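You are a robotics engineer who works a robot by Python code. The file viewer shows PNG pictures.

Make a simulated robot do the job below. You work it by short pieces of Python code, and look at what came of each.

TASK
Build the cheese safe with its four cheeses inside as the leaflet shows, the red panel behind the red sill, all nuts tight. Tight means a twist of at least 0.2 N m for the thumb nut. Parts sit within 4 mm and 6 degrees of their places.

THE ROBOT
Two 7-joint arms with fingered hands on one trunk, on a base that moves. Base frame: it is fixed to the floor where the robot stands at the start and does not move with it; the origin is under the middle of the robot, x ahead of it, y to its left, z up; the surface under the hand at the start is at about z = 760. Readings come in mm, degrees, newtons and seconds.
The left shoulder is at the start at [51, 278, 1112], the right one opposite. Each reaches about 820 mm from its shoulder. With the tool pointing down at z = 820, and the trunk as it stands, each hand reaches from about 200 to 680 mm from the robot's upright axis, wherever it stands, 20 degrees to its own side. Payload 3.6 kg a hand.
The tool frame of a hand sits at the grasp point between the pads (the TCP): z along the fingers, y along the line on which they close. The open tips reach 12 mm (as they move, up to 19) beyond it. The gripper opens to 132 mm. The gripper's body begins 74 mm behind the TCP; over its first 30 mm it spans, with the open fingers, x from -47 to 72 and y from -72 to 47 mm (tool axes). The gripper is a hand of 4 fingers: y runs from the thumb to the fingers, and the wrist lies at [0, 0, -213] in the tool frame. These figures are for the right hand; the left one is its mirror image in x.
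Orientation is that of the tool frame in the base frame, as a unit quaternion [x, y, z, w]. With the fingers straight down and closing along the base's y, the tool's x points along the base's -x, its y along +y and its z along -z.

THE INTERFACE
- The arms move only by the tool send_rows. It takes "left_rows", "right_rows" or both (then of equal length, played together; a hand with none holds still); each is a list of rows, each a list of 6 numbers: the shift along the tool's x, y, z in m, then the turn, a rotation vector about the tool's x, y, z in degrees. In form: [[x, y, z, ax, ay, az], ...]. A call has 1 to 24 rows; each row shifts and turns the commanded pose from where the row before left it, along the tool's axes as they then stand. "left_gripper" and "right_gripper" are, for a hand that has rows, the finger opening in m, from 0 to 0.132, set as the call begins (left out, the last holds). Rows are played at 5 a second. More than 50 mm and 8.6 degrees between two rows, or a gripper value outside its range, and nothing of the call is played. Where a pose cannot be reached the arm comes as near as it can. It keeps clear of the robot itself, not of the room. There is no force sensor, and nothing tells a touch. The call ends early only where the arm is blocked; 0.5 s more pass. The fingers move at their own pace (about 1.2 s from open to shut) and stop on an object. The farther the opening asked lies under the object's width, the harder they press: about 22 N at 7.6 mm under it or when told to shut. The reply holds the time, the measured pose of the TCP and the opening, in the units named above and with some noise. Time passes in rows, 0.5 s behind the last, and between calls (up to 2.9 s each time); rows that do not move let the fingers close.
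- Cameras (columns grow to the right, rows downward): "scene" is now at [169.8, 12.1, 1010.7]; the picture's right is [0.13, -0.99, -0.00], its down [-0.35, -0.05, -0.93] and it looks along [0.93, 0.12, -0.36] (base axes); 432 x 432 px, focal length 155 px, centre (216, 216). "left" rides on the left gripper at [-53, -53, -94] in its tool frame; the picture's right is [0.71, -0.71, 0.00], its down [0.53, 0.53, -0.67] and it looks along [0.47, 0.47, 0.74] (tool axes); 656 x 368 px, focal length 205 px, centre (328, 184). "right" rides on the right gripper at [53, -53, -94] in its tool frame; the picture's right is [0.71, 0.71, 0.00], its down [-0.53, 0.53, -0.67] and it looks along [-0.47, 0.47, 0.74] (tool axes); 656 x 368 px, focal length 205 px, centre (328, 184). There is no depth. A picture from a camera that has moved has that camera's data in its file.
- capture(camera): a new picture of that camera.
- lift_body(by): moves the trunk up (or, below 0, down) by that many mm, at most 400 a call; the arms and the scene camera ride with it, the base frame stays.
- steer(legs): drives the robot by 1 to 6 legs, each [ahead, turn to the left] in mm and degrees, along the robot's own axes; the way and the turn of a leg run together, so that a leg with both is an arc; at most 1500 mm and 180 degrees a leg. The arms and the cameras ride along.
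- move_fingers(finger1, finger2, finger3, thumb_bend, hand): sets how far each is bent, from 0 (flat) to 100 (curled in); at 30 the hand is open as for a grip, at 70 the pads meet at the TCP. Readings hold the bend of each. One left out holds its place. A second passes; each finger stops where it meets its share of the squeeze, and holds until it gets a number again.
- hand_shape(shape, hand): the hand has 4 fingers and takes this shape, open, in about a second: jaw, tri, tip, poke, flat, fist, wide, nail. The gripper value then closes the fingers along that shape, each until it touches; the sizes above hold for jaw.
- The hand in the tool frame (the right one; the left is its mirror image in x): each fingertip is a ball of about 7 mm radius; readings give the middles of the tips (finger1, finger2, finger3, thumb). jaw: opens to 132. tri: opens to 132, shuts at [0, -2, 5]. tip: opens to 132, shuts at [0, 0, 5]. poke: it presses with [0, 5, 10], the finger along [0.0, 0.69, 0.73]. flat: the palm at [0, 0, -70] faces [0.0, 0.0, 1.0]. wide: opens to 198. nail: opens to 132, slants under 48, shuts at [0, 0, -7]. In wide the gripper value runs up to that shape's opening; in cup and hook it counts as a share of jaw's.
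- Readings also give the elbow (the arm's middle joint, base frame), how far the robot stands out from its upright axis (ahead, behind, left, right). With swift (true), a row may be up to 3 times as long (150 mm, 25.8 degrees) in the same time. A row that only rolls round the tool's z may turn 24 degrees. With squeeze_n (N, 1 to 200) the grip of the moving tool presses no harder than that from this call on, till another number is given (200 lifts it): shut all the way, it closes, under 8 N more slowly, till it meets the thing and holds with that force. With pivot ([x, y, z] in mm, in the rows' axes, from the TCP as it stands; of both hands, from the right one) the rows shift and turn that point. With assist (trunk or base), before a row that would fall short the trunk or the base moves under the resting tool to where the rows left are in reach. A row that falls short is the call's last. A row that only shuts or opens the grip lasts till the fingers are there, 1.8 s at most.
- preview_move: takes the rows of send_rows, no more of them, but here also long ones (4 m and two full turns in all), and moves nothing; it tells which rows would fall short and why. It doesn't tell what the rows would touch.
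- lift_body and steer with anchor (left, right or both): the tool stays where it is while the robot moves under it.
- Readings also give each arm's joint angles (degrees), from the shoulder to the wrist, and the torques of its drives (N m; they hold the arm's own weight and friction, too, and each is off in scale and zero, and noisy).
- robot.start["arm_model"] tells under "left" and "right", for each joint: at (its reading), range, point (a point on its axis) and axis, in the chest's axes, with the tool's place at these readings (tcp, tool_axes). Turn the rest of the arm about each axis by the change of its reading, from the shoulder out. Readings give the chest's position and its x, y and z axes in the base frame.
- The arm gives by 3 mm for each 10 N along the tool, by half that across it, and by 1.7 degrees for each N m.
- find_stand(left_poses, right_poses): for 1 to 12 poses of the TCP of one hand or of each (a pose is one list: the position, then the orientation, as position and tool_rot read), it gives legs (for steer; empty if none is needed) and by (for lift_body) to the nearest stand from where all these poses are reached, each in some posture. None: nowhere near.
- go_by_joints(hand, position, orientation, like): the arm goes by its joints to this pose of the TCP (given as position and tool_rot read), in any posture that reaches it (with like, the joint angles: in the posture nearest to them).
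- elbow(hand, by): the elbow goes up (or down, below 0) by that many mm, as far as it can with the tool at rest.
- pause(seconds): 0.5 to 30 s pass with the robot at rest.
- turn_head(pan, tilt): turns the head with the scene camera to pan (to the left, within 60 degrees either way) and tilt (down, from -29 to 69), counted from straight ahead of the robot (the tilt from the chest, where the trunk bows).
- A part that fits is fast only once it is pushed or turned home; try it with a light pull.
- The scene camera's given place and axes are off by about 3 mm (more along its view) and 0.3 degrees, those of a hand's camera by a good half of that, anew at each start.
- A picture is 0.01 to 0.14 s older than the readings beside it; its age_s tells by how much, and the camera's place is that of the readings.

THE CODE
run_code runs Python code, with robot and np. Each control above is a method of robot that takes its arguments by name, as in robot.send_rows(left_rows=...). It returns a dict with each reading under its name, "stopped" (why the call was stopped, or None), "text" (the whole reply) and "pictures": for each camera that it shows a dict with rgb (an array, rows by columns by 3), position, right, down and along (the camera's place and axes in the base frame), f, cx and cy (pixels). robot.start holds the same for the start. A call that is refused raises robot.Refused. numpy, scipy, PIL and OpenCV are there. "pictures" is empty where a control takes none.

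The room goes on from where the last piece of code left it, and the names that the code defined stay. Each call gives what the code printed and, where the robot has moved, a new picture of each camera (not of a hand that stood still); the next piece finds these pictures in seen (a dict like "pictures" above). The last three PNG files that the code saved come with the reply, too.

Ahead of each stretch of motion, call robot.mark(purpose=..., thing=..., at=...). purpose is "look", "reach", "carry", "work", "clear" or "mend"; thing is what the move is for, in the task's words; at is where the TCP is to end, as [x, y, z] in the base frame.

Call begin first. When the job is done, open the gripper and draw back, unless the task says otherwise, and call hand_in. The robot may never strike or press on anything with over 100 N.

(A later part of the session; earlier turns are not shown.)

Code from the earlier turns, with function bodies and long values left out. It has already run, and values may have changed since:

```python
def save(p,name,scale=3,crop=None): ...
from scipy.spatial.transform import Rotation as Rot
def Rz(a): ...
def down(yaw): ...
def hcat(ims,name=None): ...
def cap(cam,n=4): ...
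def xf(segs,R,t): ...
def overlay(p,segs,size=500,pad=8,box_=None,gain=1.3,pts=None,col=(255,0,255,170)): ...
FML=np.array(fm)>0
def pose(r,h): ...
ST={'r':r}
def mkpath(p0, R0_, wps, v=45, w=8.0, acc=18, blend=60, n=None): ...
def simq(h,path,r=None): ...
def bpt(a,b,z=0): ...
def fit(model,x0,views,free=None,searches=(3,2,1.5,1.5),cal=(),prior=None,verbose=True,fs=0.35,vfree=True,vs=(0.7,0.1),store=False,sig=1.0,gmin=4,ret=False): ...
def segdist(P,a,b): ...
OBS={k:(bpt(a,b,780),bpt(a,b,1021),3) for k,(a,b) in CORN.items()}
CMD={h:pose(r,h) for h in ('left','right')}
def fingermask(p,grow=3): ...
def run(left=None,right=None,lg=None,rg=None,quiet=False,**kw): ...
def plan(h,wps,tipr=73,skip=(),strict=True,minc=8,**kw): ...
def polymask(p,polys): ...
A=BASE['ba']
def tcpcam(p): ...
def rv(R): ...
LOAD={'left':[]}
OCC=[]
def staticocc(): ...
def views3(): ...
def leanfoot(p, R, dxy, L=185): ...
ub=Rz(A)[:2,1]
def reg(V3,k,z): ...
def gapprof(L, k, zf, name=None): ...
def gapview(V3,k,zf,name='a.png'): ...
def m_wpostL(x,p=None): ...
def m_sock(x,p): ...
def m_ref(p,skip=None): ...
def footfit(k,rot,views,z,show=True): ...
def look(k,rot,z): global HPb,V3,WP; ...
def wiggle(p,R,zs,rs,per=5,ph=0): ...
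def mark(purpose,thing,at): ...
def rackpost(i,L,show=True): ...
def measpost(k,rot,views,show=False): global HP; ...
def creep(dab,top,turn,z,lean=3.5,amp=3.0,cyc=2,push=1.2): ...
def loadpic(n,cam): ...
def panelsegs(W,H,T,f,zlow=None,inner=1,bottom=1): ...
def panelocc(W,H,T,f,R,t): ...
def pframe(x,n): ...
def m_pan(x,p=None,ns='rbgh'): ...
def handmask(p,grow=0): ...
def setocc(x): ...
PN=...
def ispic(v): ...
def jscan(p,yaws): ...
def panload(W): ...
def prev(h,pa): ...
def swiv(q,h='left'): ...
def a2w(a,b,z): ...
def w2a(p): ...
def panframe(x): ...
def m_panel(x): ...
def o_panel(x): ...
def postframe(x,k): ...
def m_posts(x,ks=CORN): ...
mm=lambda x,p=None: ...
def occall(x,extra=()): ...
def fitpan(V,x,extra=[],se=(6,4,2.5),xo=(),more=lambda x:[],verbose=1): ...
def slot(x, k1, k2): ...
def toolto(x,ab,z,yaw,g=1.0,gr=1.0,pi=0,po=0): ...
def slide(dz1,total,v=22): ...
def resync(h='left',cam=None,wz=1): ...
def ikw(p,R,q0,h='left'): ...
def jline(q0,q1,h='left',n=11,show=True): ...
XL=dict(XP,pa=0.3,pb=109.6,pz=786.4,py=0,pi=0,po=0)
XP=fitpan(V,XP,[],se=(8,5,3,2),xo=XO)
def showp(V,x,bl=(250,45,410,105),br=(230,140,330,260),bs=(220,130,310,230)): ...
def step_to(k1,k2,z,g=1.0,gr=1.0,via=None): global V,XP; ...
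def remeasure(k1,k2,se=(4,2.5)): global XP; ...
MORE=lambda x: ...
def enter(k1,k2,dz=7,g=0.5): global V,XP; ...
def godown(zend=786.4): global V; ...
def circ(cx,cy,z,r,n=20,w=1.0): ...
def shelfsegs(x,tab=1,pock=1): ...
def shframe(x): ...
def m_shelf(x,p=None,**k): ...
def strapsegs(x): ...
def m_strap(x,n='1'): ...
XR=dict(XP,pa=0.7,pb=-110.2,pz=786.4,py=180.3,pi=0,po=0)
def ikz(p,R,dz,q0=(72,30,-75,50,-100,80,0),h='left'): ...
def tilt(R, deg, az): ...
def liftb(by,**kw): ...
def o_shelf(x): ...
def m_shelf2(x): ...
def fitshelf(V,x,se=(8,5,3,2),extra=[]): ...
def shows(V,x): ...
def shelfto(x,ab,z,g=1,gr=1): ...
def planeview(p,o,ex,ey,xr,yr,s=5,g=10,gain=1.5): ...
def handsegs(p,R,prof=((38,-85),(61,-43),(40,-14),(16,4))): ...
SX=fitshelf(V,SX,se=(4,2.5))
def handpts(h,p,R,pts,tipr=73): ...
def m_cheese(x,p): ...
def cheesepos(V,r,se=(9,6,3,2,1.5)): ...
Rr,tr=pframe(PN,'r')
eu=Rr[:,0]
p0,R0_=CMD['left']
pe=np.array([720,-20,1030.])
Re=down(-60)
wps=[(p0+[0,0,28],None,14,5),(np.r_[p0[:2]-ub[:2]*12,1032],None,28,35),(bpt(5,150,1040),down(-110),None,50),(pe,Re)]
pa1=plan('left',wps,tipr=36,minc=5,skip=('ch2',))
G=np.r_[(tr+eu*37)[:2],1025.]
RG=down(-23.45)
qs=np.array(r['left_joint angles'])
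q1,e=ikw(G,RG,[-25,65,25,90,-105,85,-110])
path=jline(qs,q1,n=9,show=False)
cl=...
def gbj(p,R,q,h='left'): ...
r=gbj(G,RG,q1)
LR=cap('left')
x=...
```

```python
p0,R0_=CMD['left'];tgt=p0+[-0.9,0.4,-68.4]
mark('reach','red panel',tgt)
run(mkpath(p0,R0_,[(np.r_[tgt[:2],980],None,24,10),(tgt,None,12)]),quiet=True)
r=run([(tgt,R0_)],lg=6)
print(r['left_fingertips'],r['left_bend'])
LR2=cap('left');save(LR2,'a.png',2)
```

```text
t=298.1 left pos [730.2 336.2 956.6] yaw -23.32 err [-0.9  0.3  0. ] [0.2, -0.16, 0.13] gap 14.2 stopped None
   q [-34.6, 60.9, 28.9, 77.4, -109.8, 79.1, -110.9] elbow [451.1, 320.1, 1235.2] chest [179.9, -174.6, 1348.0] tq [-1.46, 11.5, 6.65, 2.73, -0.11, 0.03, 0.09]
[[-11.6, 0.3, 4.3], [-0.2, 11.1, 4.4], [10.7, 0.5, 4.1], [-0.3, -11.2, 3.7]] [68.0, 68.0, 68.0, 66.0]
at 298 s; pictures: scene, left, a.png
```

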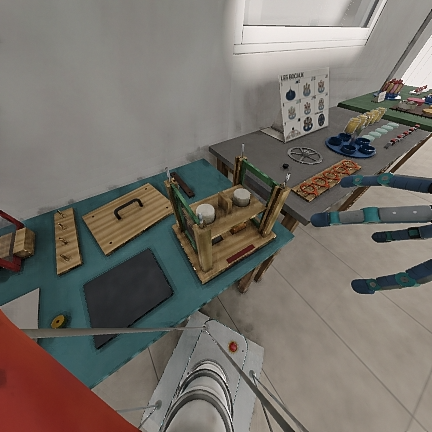

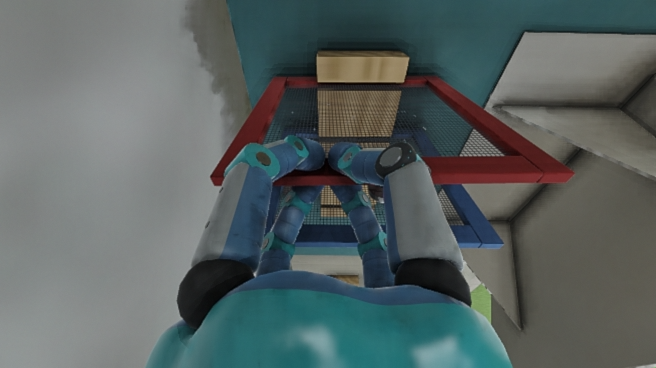

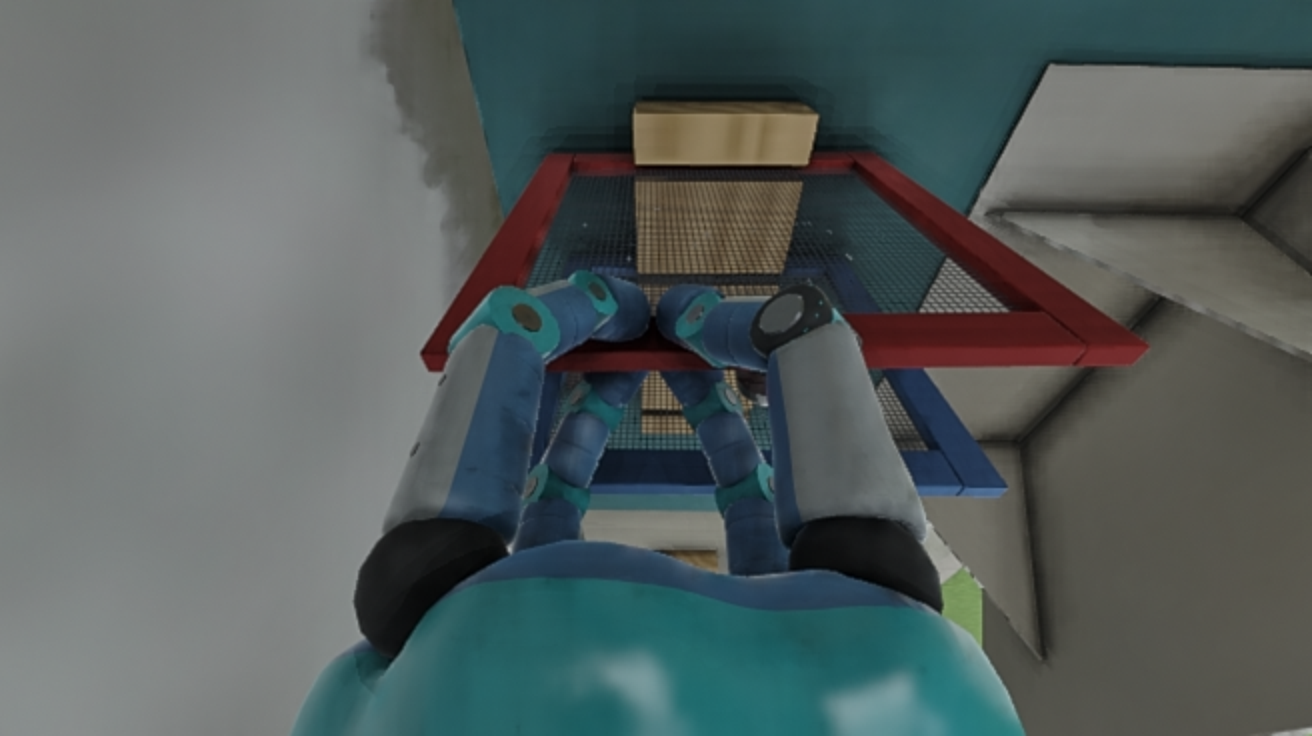

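```python
p0,R0_=CMD['left'];T3=bpt(-80,37,1221)
mark('carry','red panel',T3)
run(mkpath(p0,R0_,[(p0+[0,0,45],None,12,0),(p0+[0,0,70],None,25)],acc=8))
def inhand(L,x0):
    L['mask']=fingermask(L,4);OCC[:]=[]
    def m(x,p): return xf(panelsegs(x['W'],193,7.2,17.1,zlow=x0.get('zlow')),Rz(x['ar'])@Rot.from_rotvec(np.radians([x['po'],x['pi'],0])).as_matrix(),np.array([x['xr'],x['yr'],x['z']]))
    x=fit(m,x0,[L],free=['xr','yr','z','ar','po','pi'],searches=(8,5,3,2,1.5),vfree=False);return x,m
LR3=cap('left');x,m=inhand(LR3,dict(W=203.6,xr=698,yr=322.5,z=1032,ar=21.5,po=0,pi=0))
overlay(LR3,m(x,None),size=1300,box_=(180,40,600,220),gain=1.7).save('a.png')
```

```text
t=300.1 left pos [ 730.   335.3 1027.4] yaw -23.32 err [-1.1 -0.6  0.8] [0.18, -0.27, 0.13] gap 14.2 stopped None
   q [-41.8, 64.8, 38.9, 84.3, -104.9, 86.0, -107.9] elbow [441.2, 334.0, 1269.1] chest [181.5, -173.3, 1344.7] tq [-1.8, 10.2, 7.13, 1.97, -0.12, 0.13, 0.02]
xr=697.17(0.25), yr=321.72(0.14), z=1033.00(0.13), ar=22.25(0.08), po=-1.10(0.05), pi=-0.36(0.10)
  res [(733, 0.19)]
at 300 s; pictures: scene, left, a.png
```

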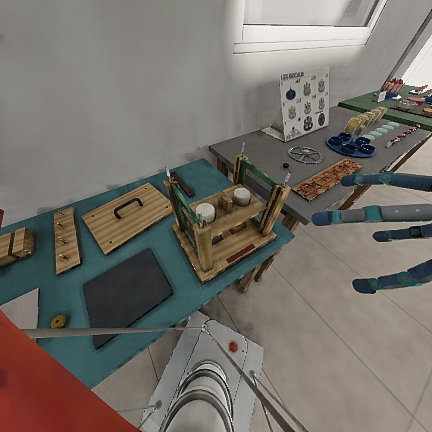

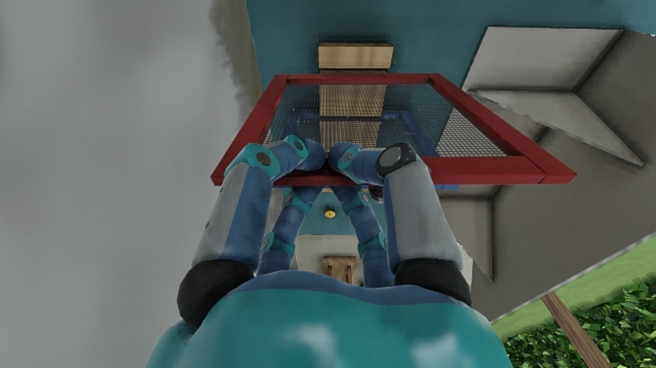

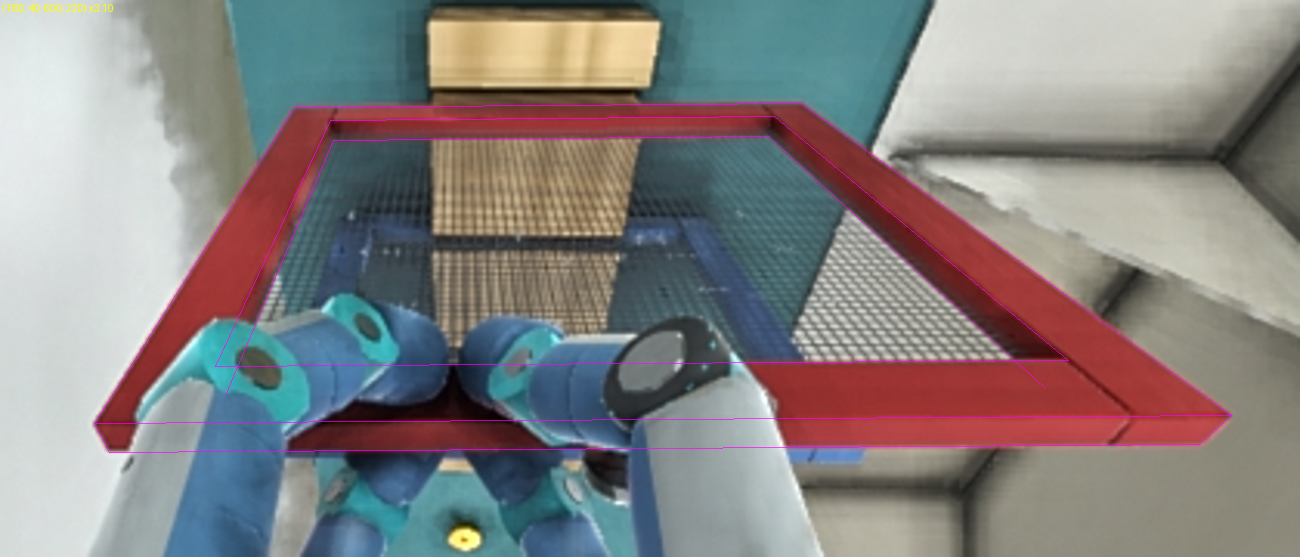

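```python
p0,R0_=CMD['left'];y0=-23.45
wdir=R0_.T@eu
LOAD['left']=[tuple(wdir*s+[0,0,z])+(6,) for s in (-134,-90,-37,15,60) for z in (0,60,120,182)]
dy=A+90-22.2
Rf=Rz(dy)@Rot.from_rotvec(eu*np.radians(0.8)).as_matrix()@R0_
wps=[([790,150,1070],(Rz(dy*.1)@R0_,dy*.1),None,80),([790,10,1130],(Rz(dy*.25)@R0_,dy*.15),None,60),([730,-90,1245],(Rz(dy*.55)@R0_,dy*.3),None,50),(np.r_[T3[:2],1242],(Rf,dy*.45),None,10),(T3,None)]
pa=plan('left',wps,tipr=12,v=42,acc=13,strict=False)
o=simq('left',pa)
for k in range(0,len(pa),2):print(np.round(pa[k][0]),np.round(o[k][0]),np.round(o[k][2][3]),round(np.linalg.norm(o[k][2][5]-o[k][2][1])))
```

```text
left 24 rows; ik err 0.1 end q [ 76.3  33.7 -49.5 114.4 -88.5 110.6 104.6] elbow [ 669.7 -100.  1328.8] near {'red': (0, 'load', 0), 'BL': (34, 'load', 16), 'FL': (13, 'load', 23), 'FR': (13, 'load', 23)}
[ 733.  330. 1028.] [ -41.   65.   38.   85. -105.   86. -107.] [ 445.  334. 1267.] 483
[ 747.  285. 1039.] [ -37.   67.   35.   90. -105.   88.  -97.] [ 462.  329. 1267.] 466
[ 771.  210. 1056.] [ -28.   71.   28.   95. -105.   92.  -81.] [ 501.  313. 1268.] 448
[ 787.  133. 1079.] [ -14.   75.   18.   99. -104.   95.  -65.] [ 543.  288. 1271.] 434
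[ 790.   58. 1110.] [   2.   76.    7.  103. -102.  101.  -47.] [ 584.  255. 1273.] 420
[ 777.   -9. 1154.] [  18.   74.   -1.  107. -100.  109.  -26.] [ 619.  217. 1276.] 405
[ 748.  -60. 1210.] [ 33.  75.  -9. 111. -92. 114.   0.] [ 647.  185. 1304.] 388
[ 705. -117. 1244.] [ 50.  74. -23. 116. -84. 114.  28.] [ 671.  144. 1335.] 369
[ 649. -176. 1244.] [ 60.  64. -32. 120. -82. 114.  54.] [ 689.   83. 1335.] 350
[ 593. -236. 1243.] [ 68.  52. -39. 121. -83. 114.  78.] [ 695.    7. 1333.] 349
[ 538. -294. 1242.] [ 76.  40. -45. 117. -85. 113.  97.] [ 682.  -70. 1338.] 365
[ 512. -322. 1227.] [ 77.  34. -49. 114. -88. 111. 105.] [ 670. -101. 1333.] 376
at 300 s; pictures: scene
```

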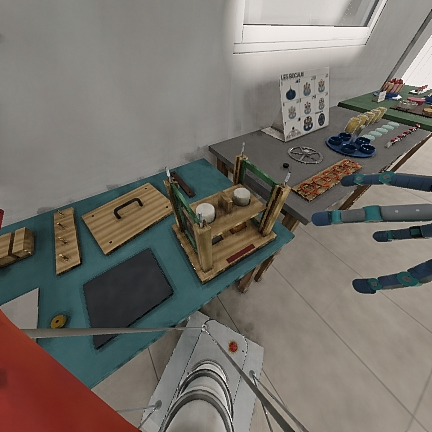

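```python
OBS.pop('red')
r=run(pa)
V=views3()
XO=o_panel(XL)+o_panel(XR)+o_shelf(SX)+[(Rz(A),bpt(0,b,909),(20,20,15)) for b in (60,-60)]
MORE=lambda x:m_shelf(SX,tab=0,pock=0)
XP=dict(XP,pa=-80,pb=0,pz=1034.5,py=90,pi=0,po=0,W=203.6,lp=0)
XP=fitpan(V,XP,['W','H'],se=(8,5,3,2),xo=XO,more=MORE)
print(slot(XP,'FR','FL'))
hcat([overlay(V[0],mm(XP),size=900,box_=(180,0,600,220)),overlay(V[1],mm(XP),size=640,box_=(170,0,350,290))],'a.png')
BLf=(250,35,460,105);BRf=(240,130,430,260);BSf=(180,160,310,240)
showp(V,XP,BLf,BRf,BSf)
```

```text
t=305.4 left pos [ 513.  -322.2 1224.9] yaw 63.18 err [ 1.  -0.3  3.9] [0.02, 0.04, 0.02] gap 14.2 stopped None
   q [85.6, 40.5, -60.4, 115.3, -81.9, 98.9, 103.9] elbow [675.7, -86.8, 1384.4] chest [181.3, -175.4, 1345.6] tq [12.54, 3.95, 7.22, 0.54, -0.26, 0.07, -0.01]
pa=-76.08(0.29), pb=1.10(0.30), pz=1036.73(0.28), py=90.07(0.09), pi=-0.17(0.07), po=-0.86(0.08), W=203.69(0.33), H=193.06(0.31), FLa=0.60(0.35), FLb=-0.53(0.31), FLa0=0.03(0.32), FLb0=-0.29(0.28), FLy=-0.12(0.55), BLa=0.19(0.72), BLb=0.01(0.47), BLa0=-0.02(0.40), BLb0=-0.08(0.37), BLy=0.48(0.85), BRa=0.13(0.77), BRb=-0.00(0.40), BRa0=0.01(0.40), BRb0=0.07(0.37), BRy=-0.83(0.77), FRa=0.75(0.34), FRb=-0.60(0.28), FRa0=0.00(0.32), FRb0=0.10(0.24), FRy=-0.53(0.49), ph=981.08(0.28)
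  res [(1317, 0.18), (1616, 0.19), (1733, 0.26)]
(array([-79.3,  -0.6]), np.float64(90.03984820551052))
at 305 s; pictures: scene, left, a.png, b.png, c.png
```

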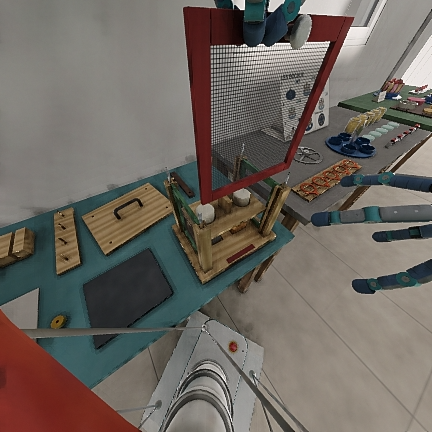

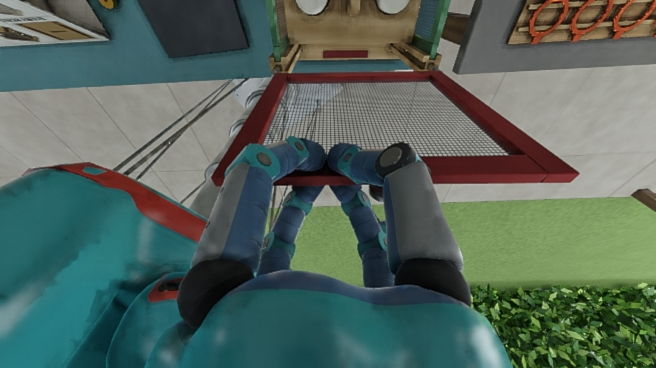

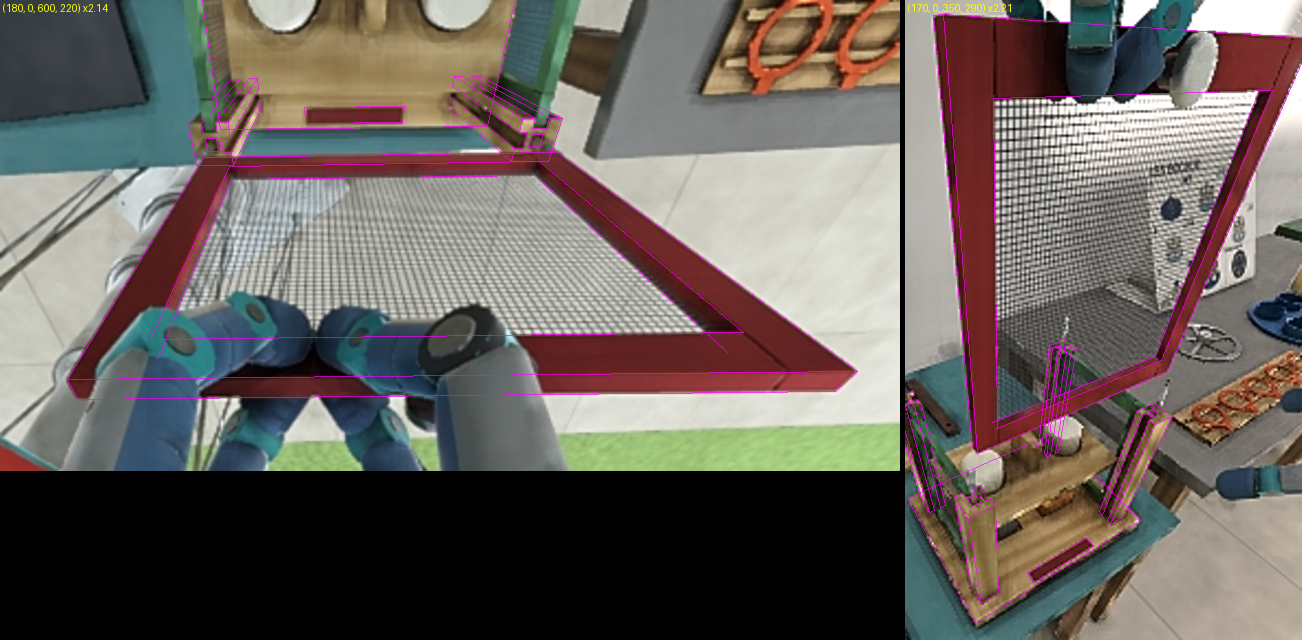

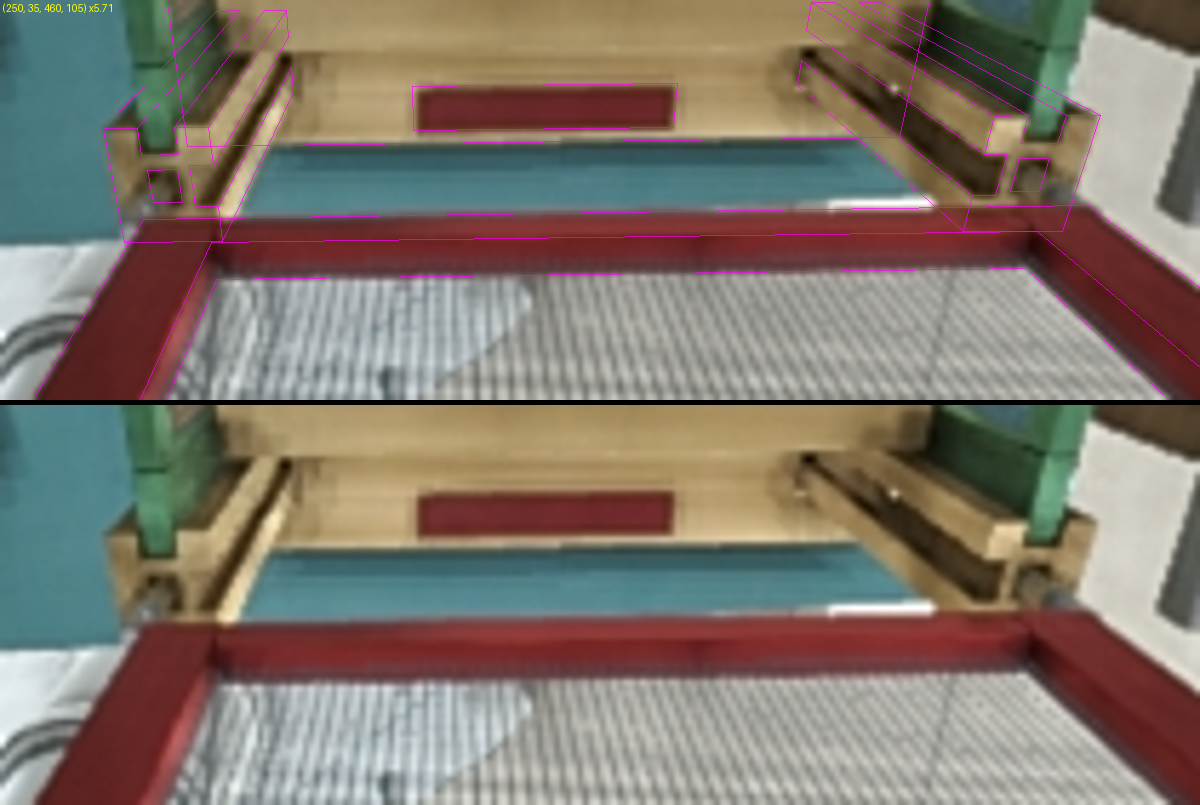

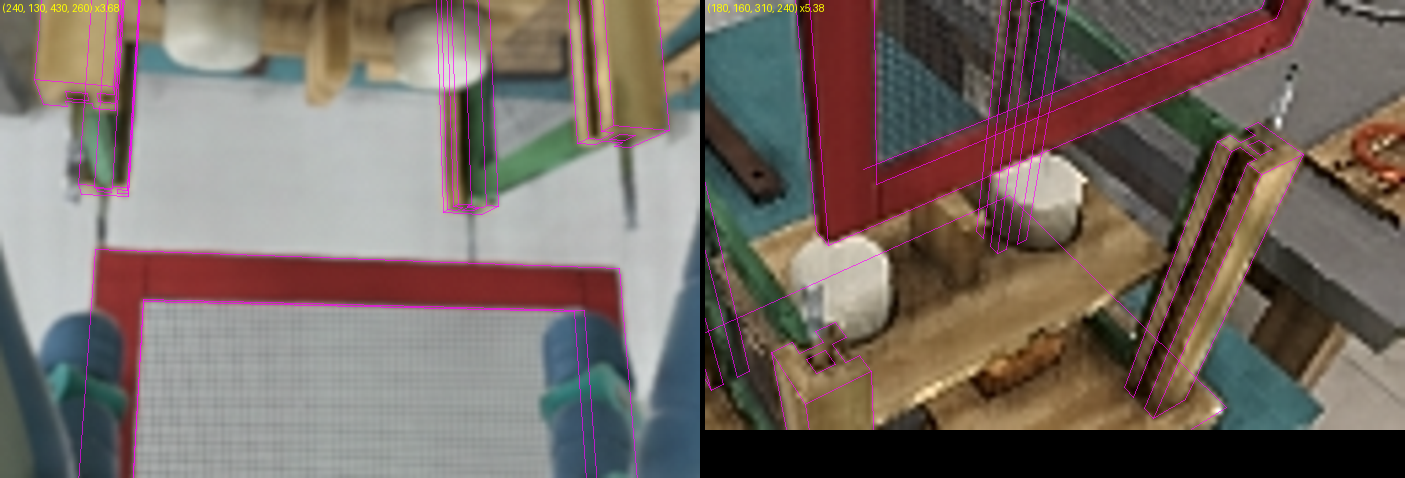

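```python
XP.update(W=203.6,H=193)
step_to('FR','FL',988,g=0.9,gr=0.8,via=1028)
showp(V,XP,BLf,BRf,BSf)
```

```text
t=307.1 left pos [ 512.2 -320.9 1172.7] yaw 63.08 err [0.5 2.2 0.5] [0.01, 0.02, -0.05] gap 14.2 stopped None
   q [80.3, 39.7, -64.4, 116.6, -88.5, 94.9, 103.4] elbow [678.2, -83.6, 1357.3] chest [181.4, -175.3, 1345.6] tq [13.01, 2.85, 7.23, 0.9, -0.23, 0.03, 0.03]
{'pa': -78.36, 'pb': 0.4, 'pz': 985.6, 'py': 90.07, 'pi': -0.19, 'po': -0.21} slot [-79.6  -0.6] 89.99 off [1.2 1. ] span 220.29
at 307 s; pictures: scene, left, b.png, c.png
```

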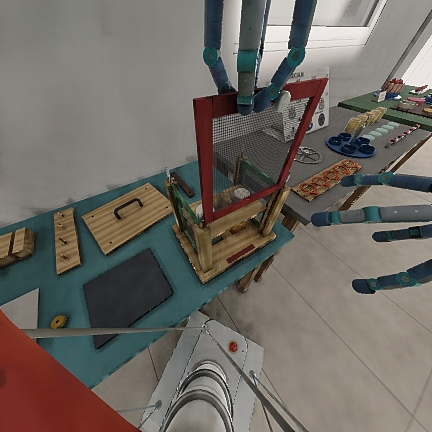

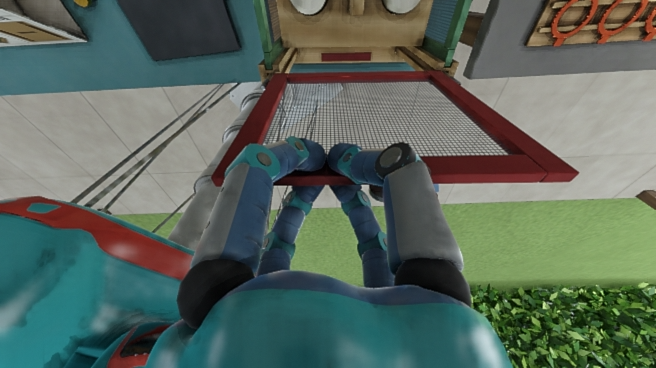

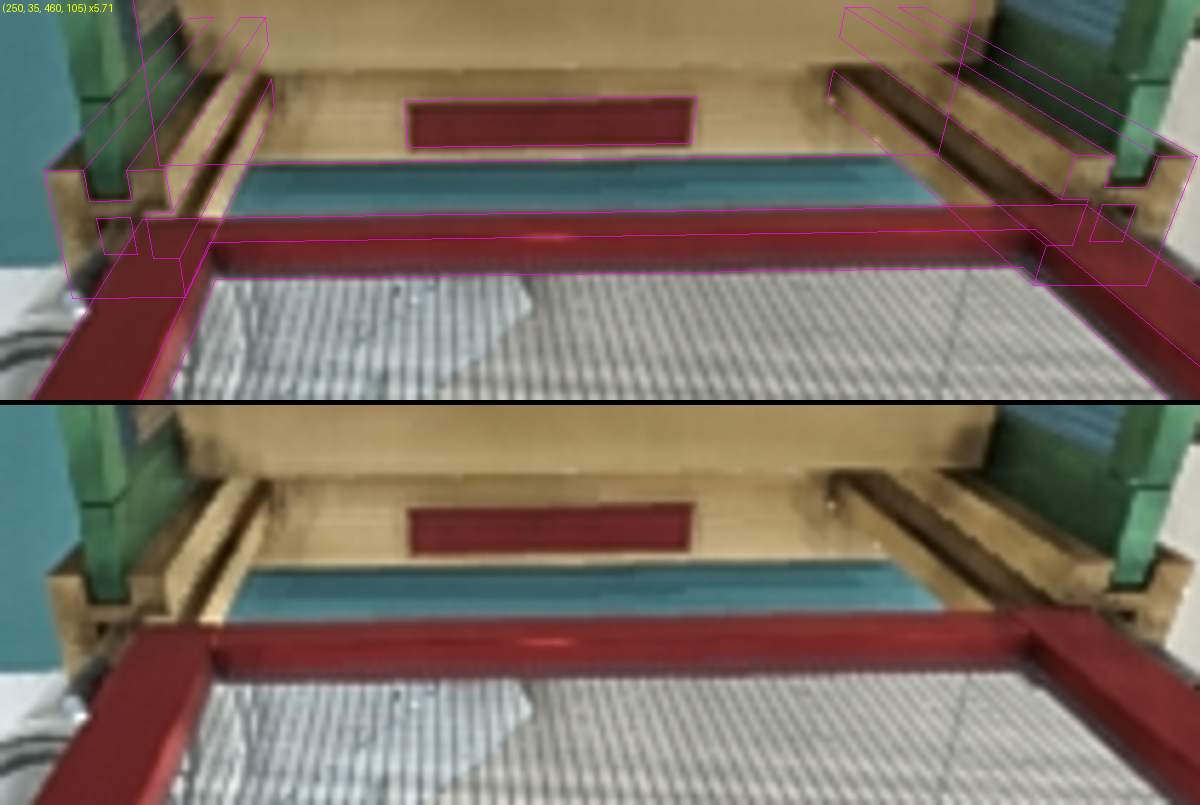

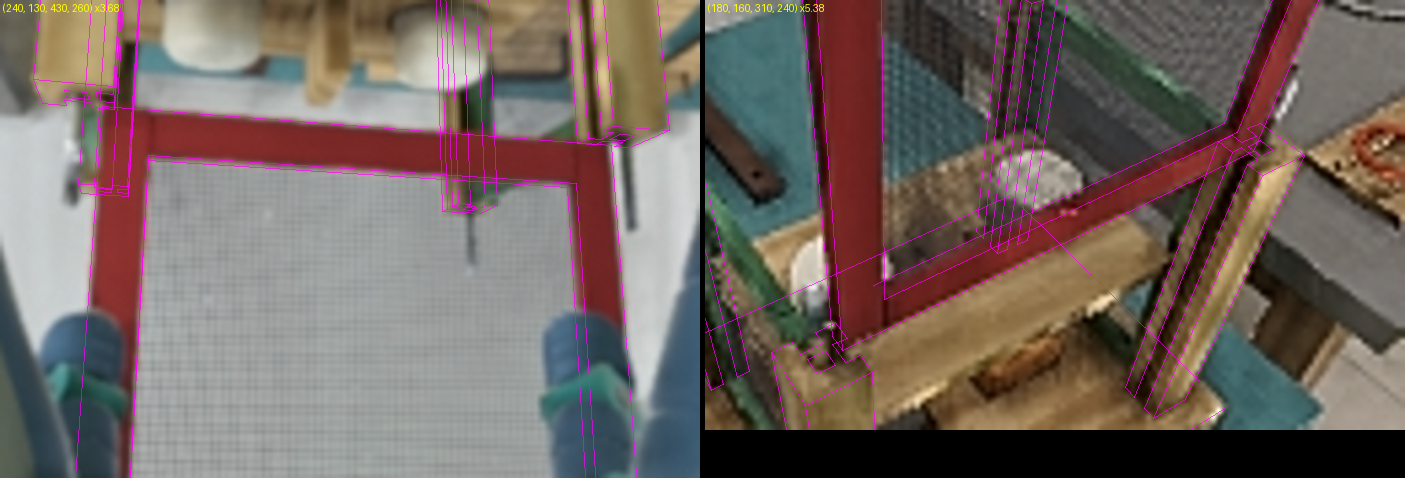

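```python
step_to('FR','FL',983.4,g=0.75,gr=0)
showp(V,XP,BLf,BRf,BSf)
```

```text
t=308.0 left pos [ 511.7 -323.5 1169.9] yaw 63.08 err [ 0.7  0.6 -0.1] [0.01, 0.02, -0.05] gap 14.2 stopped None
   q [80.1, 39.5, -64.6, 116.5, -88.9, 94.8, 103.4] elbow [680.3, -82.1, 1353.6] chest [181.3, -175.4, 1345.6] tq [12.84, 3.08, 7.13, 0.74, -0.23, 0.03, 0.04]
{'pa': -79.14, 'pb': -0.33, 'pz': 982.96, 'py': 90.12, 'pi': -0.23, 'po': -0.09} slot [-79.4  -0.7] 90.08 off [0.3 0.3] span 220.36
at 308 s; pictures: scene, b.png, c.png
```

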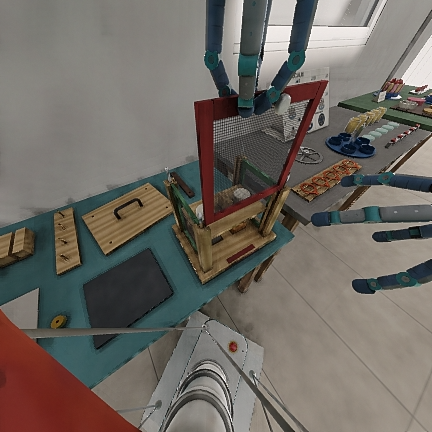

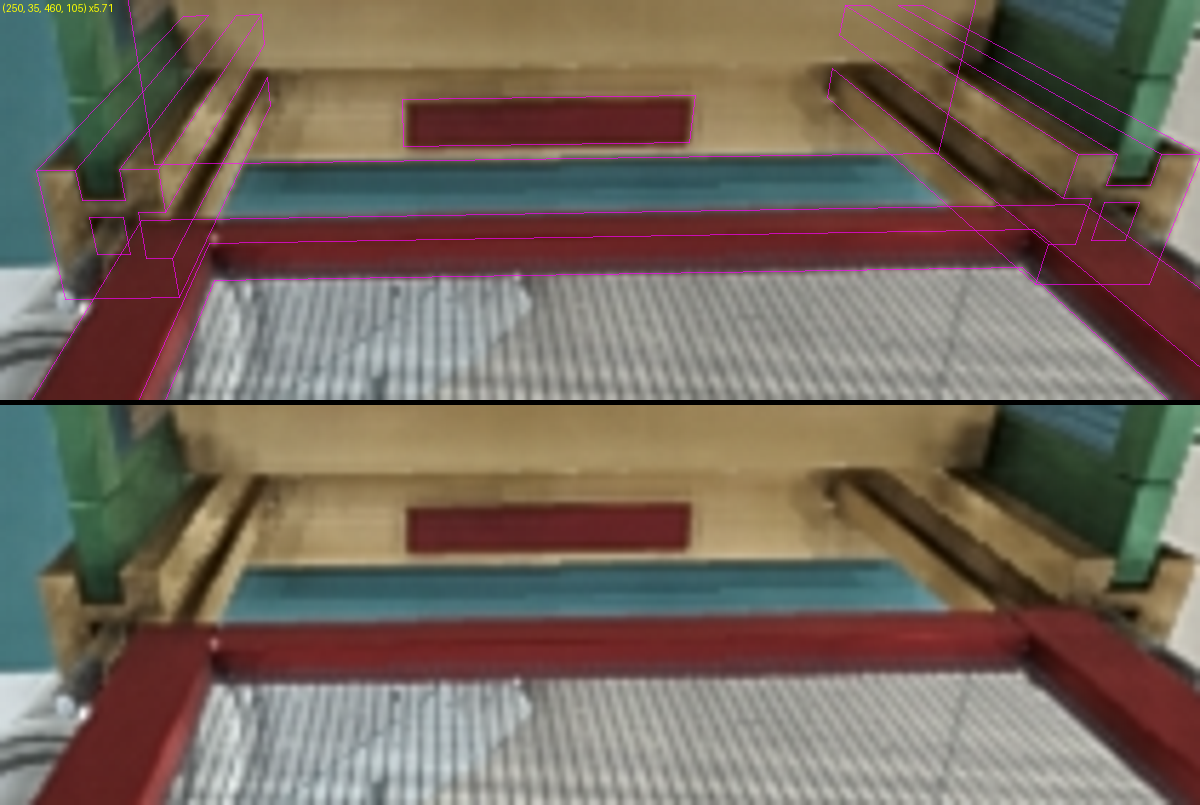

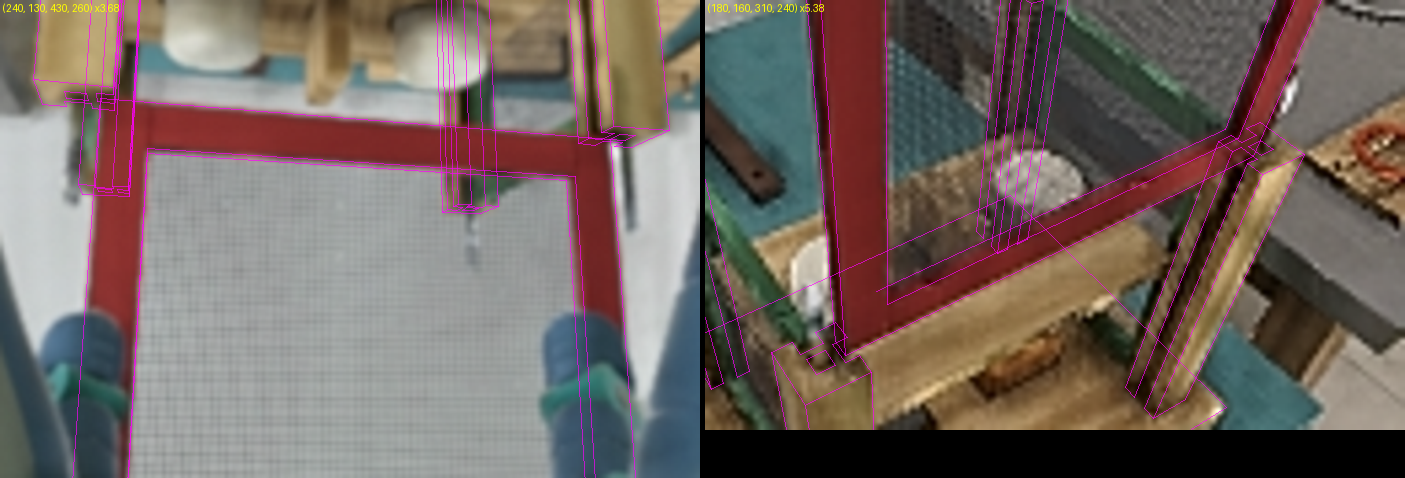

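```python
mark('carry','red panel',CMD['left'][0]-[0,0,196])
enter('FR','FL',g=0.3)
ab,yw=slot(XP,'FR','FL')
ok=XP['pz']<978 and abs(XP['pi'])<0.7 and abs(XP['pa']-ab[0])<1.3 and abs(XP['pb']-ab[1])<1.3
print(ok)
if ok:
    godown();remeasure('FR','FL')
    hcat([overlay(V[2],mm(XP),size=700,box_=(230,0,450,220)),overlay(V[1],mm(XP),size=700,box_=(150,130,310,290))],'c.png')
else: showp(V,XP,BLf,BRf,BSf)
```

```text
t=309.3 left pos [ 510.7 -325.2 1163.5] yaw 63.08 err [-0.3 -1.   0.5] [0.01, 0.02, -0.05] gap 14.1 stopped None
   q [79.5, 39.1, -65.3, 116.3, -89.9, 94.2, 103.3] elbow [680.0, -81.2, 1350.3] chest [181.3, -175.4, 1345.6] tq [12.7, 3.68, 7.0, 1.15, -0.3, -0.05, -0.03]
{'pa': -80.18, 'pb': -1.43, 'pz': 976.04, 'py': 90.14, 'pi': -0.27, 'po': -0.23} slot [-79.7  -0.7] 90.17 off [-0.5 -0.7] span 220.28
True
t=312.6 left pos [ 512.  -323.7  974.3] yaw 63.08 err [1.  0.5 0.9] [-0.08, -0.04, -0.04] gap 14.2 stopped None
   q [63.2, 32.5, -81.2, 106.4, -113.1, 79.6, 98.3] elbow [658.3, -74.4, 1245.4] chest [181.6, -174.9, 1347.4] tq [12.55, 2.15, 6.92, 2.1, -0.47, -0.18, 0.01]
{'pa': -80.18, 'pb': -1.79, 'pz': 787.32, 'py': 90.22, 'pi': -0.07, 'po': -0.1} slot [-79.9  -1.2] 90.18 off [-0.3 -0.6] span 220.33
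at 313 s; pictures: scene, left, c.png
```

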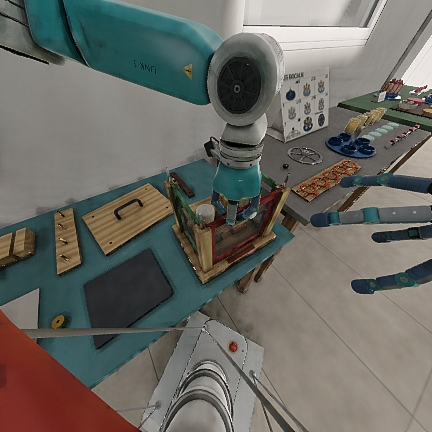

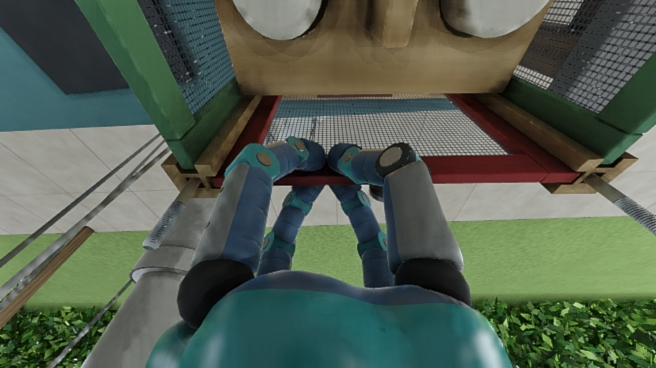

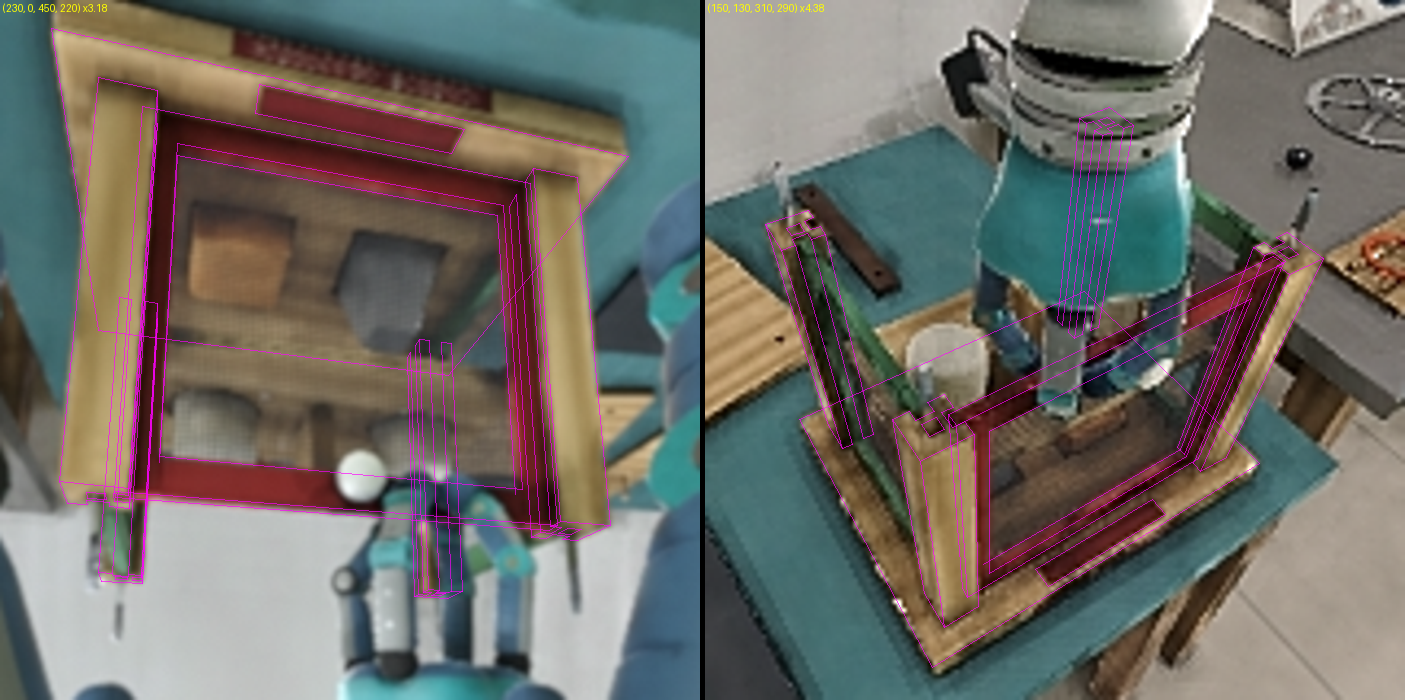

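```python
XF=dict(XP,pz=786.4,pi=0,po=0);XO=XO+o_panel(XF)
p0,R0_=CMD['left']
run([(p0-[0,0,1.0],R0_)],quiet=True)
mark('clear','red panel',np.r_[p0[:2],1060])
run([CMD['left']],lg=31,quiet=True)
LOAD['left']=[];OBS['red']=(bpt(-80,-100,976),bpt(-80,100,976),4)
p0,R0_=CMD['left'];pe=np.array([720,-20,1040.]);Re=down(10)
wps=[(p0+[0,0,30],None,16,0),(np.r_[p0[:2],1068],None,30,30),(bpt(20,130,1065),down(35),None,60),(pe,Re)]
pa1=plan('left',wps,tipr=23,skip=('red',))
Rb,tb=pframe(PN,'b');G=np.r_[tb[:2],1025.];RG=down(-23.4)
mark('reach','blue panel',G)
r=run(pa1)
qs=np.array(r['left_joint angles']);q1,e=ikw(G,RG,[-40,62,40,82,-106,85,-120]);path=jline(qs,q1,n=9,show=True)
cl=min((segdist(handpts('left',p_,R_,None,25)[0],*OBS[k][:2])-handpts('left',p_,R_,None,25)[1]-OBS[k][2]).min() for p_,R_ in path for k in ('blue','BL','leaftop'));print(cl,q1);assert cl>35
r=gbj(G,RG,q1)
LB=cap('left');LB['mask']=FML.copy();LB['mask'][:122]=False;LB['mask']|=polymask(LB,[[(200,130),(300,122),(455,122),(470,368),(190,368)]])
setocc(PN);OCC[:]=OCC[4:8]+OCC[16:]
x=fit(lambda x,p:m_pan(x,p,'b'),PN,[LB],free=['xb','yb','ab','z'],searches=(6,4,2,1.5),vfree=False,prior={'z':1,'ab':.5})
overlay(LB,m_pan(x,None,'b'),size=1300,box_=(90,0,560,260),gain=1.7).save('a.png')
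print(tcpcam(LB)[0])
```

```text
left 15 rows; ik err 0.1 end q [ 53.   95.4 -78.9 118.8 -94.9  60.6  -4.8] elbow [ 627.8  214.1 1396.3] near {'g1': (38, 'finger', 0), 'postFL': (35, 'finger', 0), 'BL': (36, 'tip', 9)}
t=317.7 left pos [ 721.6  -21.4 1043. ] yaw 9.98 err [ 1.6 -1.4  3. ] [0.1, 0.12, -0.02] gap 31.3 stopped None
   q [51.2, 95.5, -75.7, 118.7, -94.1, 62.1, -5.5] elbow [625.7, 215.5, 1395.6] chest [182.0, -174.9, 1347.1] tq [6.69, 8.04, 6.04, 0.6, -0.23, -0.04, -0.01]
[ 721.  -20. 1045.] tilt 0.5 foot [721. -20. 855.] elbow [ 627.  216. 1395.]
[ 733.  -35. 1034.] tilt 1.9 foot [732. -41. 844.] elbow [ 630.  216. 1363.]
[ 743.  -38. 1021.] tilt 4.3 foot [741. -52. 832.] elbow [ 624.  222. 1329.]
[ 754.  -23. 1009.] tilt 6.8 foot [749. -45. 821.] elbow [ 607.  236. 1296.]
[763.  14. 998.] tilt 8.5 foot [758. -14. 810.] elbow [ 580.  255. 1268.]
[767.  77. 988.] tilt 9.1 foot [762.  47. 800.] elbow [ 542.  278. 1248.]
[757. 164. 984.] tilt 7.9 foot [755. 138. 795.] elbow [ 496.  303. 1241.]
[727. 271. 993.] tilt 4.9 foot [726. 255. 804.] elbow [ 444.  326. 1246.]
[ 672.  387. 1025.] tilt 0.5 foot [672. 387. 835.] elbow [ 387.  343. 1267.]
51.140550820212354 [ -50.1   57.1   46.8   85.7 -106.1   85.9 -116.5]
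gbj None [-51.6, 58.1, 46.6, 85.9, -104.5, 84.9, -115.9] [388.7, 344.8, 1272.4] 322.0 err [ 1.2 -1.  -0.1] [ 0.2 -0.   0.2]
xb=671.88(0.21), yb=387.00(0.12), ab=21.47(0.08), z=960.70(0.30)
  res [(519, 0.28)]
[ 673.1  386.5 1023.5]
at 322 s; pictures: scene, left, a.png
```

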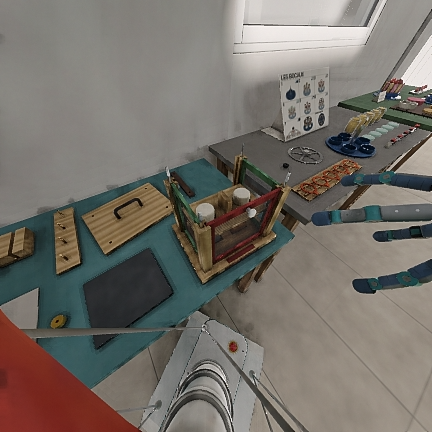

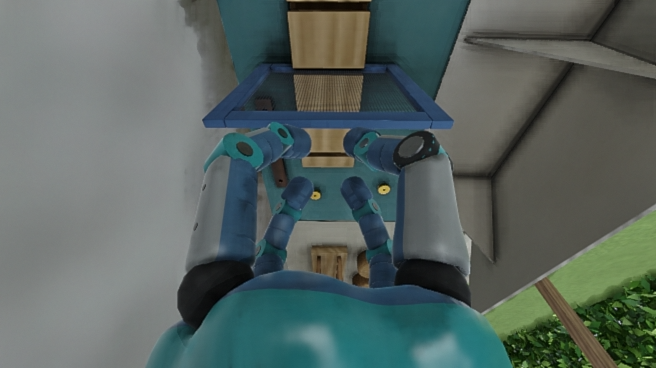

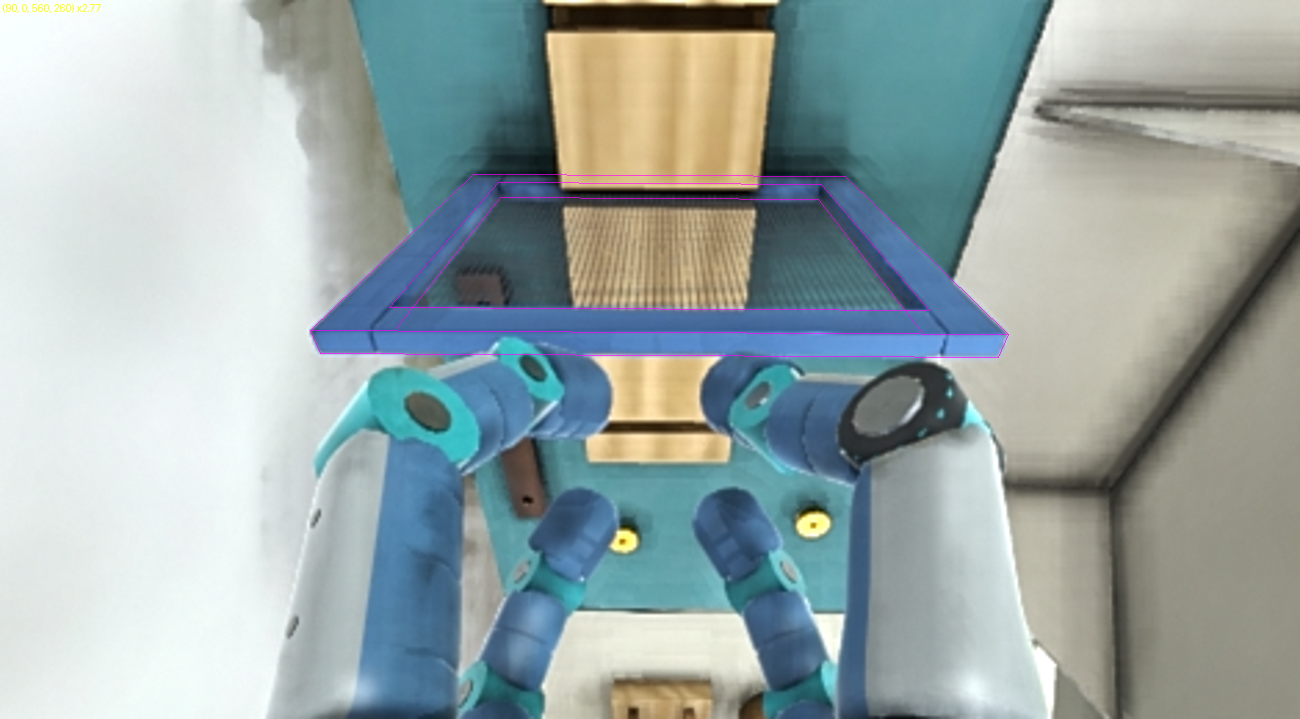

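```python
p0,R0_=CMD['left'];tgt=p0+[-1.2,0.5,-68.5]
mark('reach','blue panel',tgt)
run(mkpath(p0,R0_,[(np.r_[tgt[:2],980],None,24,10),(tgt,None,12)]),quiet=True)
r=run([(tgt,R0_)],lg=7)
print(r['left_fingertips'],r['left_bend']);assert 11<r['left_finger_gap']<17
LB2=cap('left')
OBS.pop('blue');LOAD['left']=panload(203)
p0,R0_=CMD['left'];T4=bpt(80,0,1221);dy=A-90-21.9
Rf=Rz(dy)@R0_
wps=[(p0+[0,0,45],None,12,0),(p0+[0,0,85],None,30,30),([780,160,1075],(Rz(dy*.05)@R0_,dy*.05),None,80),([795,15,1130],(Rz(dy*.15)@R0_,dy*.1),None,60),([765,-100,1245],(Rz(dy*.45)@R0_,dy*.3),None,50),(np.r_[T4[:2],1242],(Rf,dy*.55),None,10),(T4,None)]
pa=plan('left',wps,tipr=12,v=42,acc=13,strict=False)
o=simq('left',pa)
for k in range(0,len(pa),2):print(np.round(pa[k][0]),np.round(o[k][0]),np.round(o[k][2][3]),round(np.linalg.norm(o[k][2][5]-o[k][2][1])))
```

```text
t=324.3 left pos [670.6 387.5 957.1] yaw -23.18 err [-0.3  0.2  0.6] [0.25, 0.07, 0.22] gap 14.7 stopped None
   q [-44.8, 55.0, 37.6, 79.5, -109.4, 78.5, -118.7] elbow [394.5, 333.8, 1238.7] chest [180.8, -175.1, 1346.2] tq [-3.69, 10.61, 6.71, 2.52, -0.11, 0.05, 0.06]
[[-11.6, 0.0, 4.2], [0.3, 10.9, 4.0], [11.5, -0.2, 4.4], [1.0, -10.9, 3.9]] [68.0, 68.0, 68.0, 66.0]
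left 28 rows; ik err 0.3 end q [  71.    45.   -44.3   96.1  -96.   112.1 -107.5] elbow [ 688.6  -36.  1328.6] near {'BL': (12, 'load', 27), 'BR': (12, 'load', 27)}
[671. 387. 963.] [ -45.   55.   38.   80. -109.   79. -119.] [ 394.  333. 1241.] 498
[671. 387. 987.] [ -48.   56.   41.   82. -107.   81. -118.] [ 391.  338. 1253.] 490
[ 671.  387. 1015.] [ -50.   58.   45.   85. -106.   84. -117.] [ 387.  343. 1267.] 483
[ 690.  347. 1047.] [ -50.   61.   46.   91. -104.   88. -109.] [ 401.  344. 1279.] 461
[ 726.  272. 1058.] [ -43.   66.   40.   97. -104.   90.  -98.] [ 444.  335. 1278.] 441
[ 761.  197. 1070.] [ -31.   73.   29.   99. -102.   91.  -87.] [ 497.  316. 1283.] 434
[ 783.  119. 1091.] [ -15.   79.   16.  101. -100.   93.  -79.] [ 548.  288. 1293.] 427
[ 791.   42. 1122.] [  6.  80.   1. 103. -98.  98. -73.] [ 593.  250. 1299.] 420
[ 784.  -25. 1170.] [ 25.  78.  -9. 105. -96. 107. -75.] [ 631.  207. 1304.] 414
[ 768.  -85. 1227.] [ 43.  74. -18. 105. -92. 114. -79.] [ 662.  157. 1321.] 414
[ 744. -148. 1244.] [ 56.  69. -29. 105. -90. 114. -84.] [ 682.  108. 1338.] 414
[ 716. -212. 1243.] [ 64.  60. -36. 103. -91. 114. -92.] [ 693.   51. 1337.] 419
[ 688. -276. 1242.] [  71.   50.  -41.   98.  -93.  114. -102.] [ 693.  -11. 1338.] 437
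[ 675. -305. 1227.] [  72.   45.  -44.   96.  -95.  113. -107.] [ 689.  -37. 1332.] 445
at 324 s; pictures: scene, left
```

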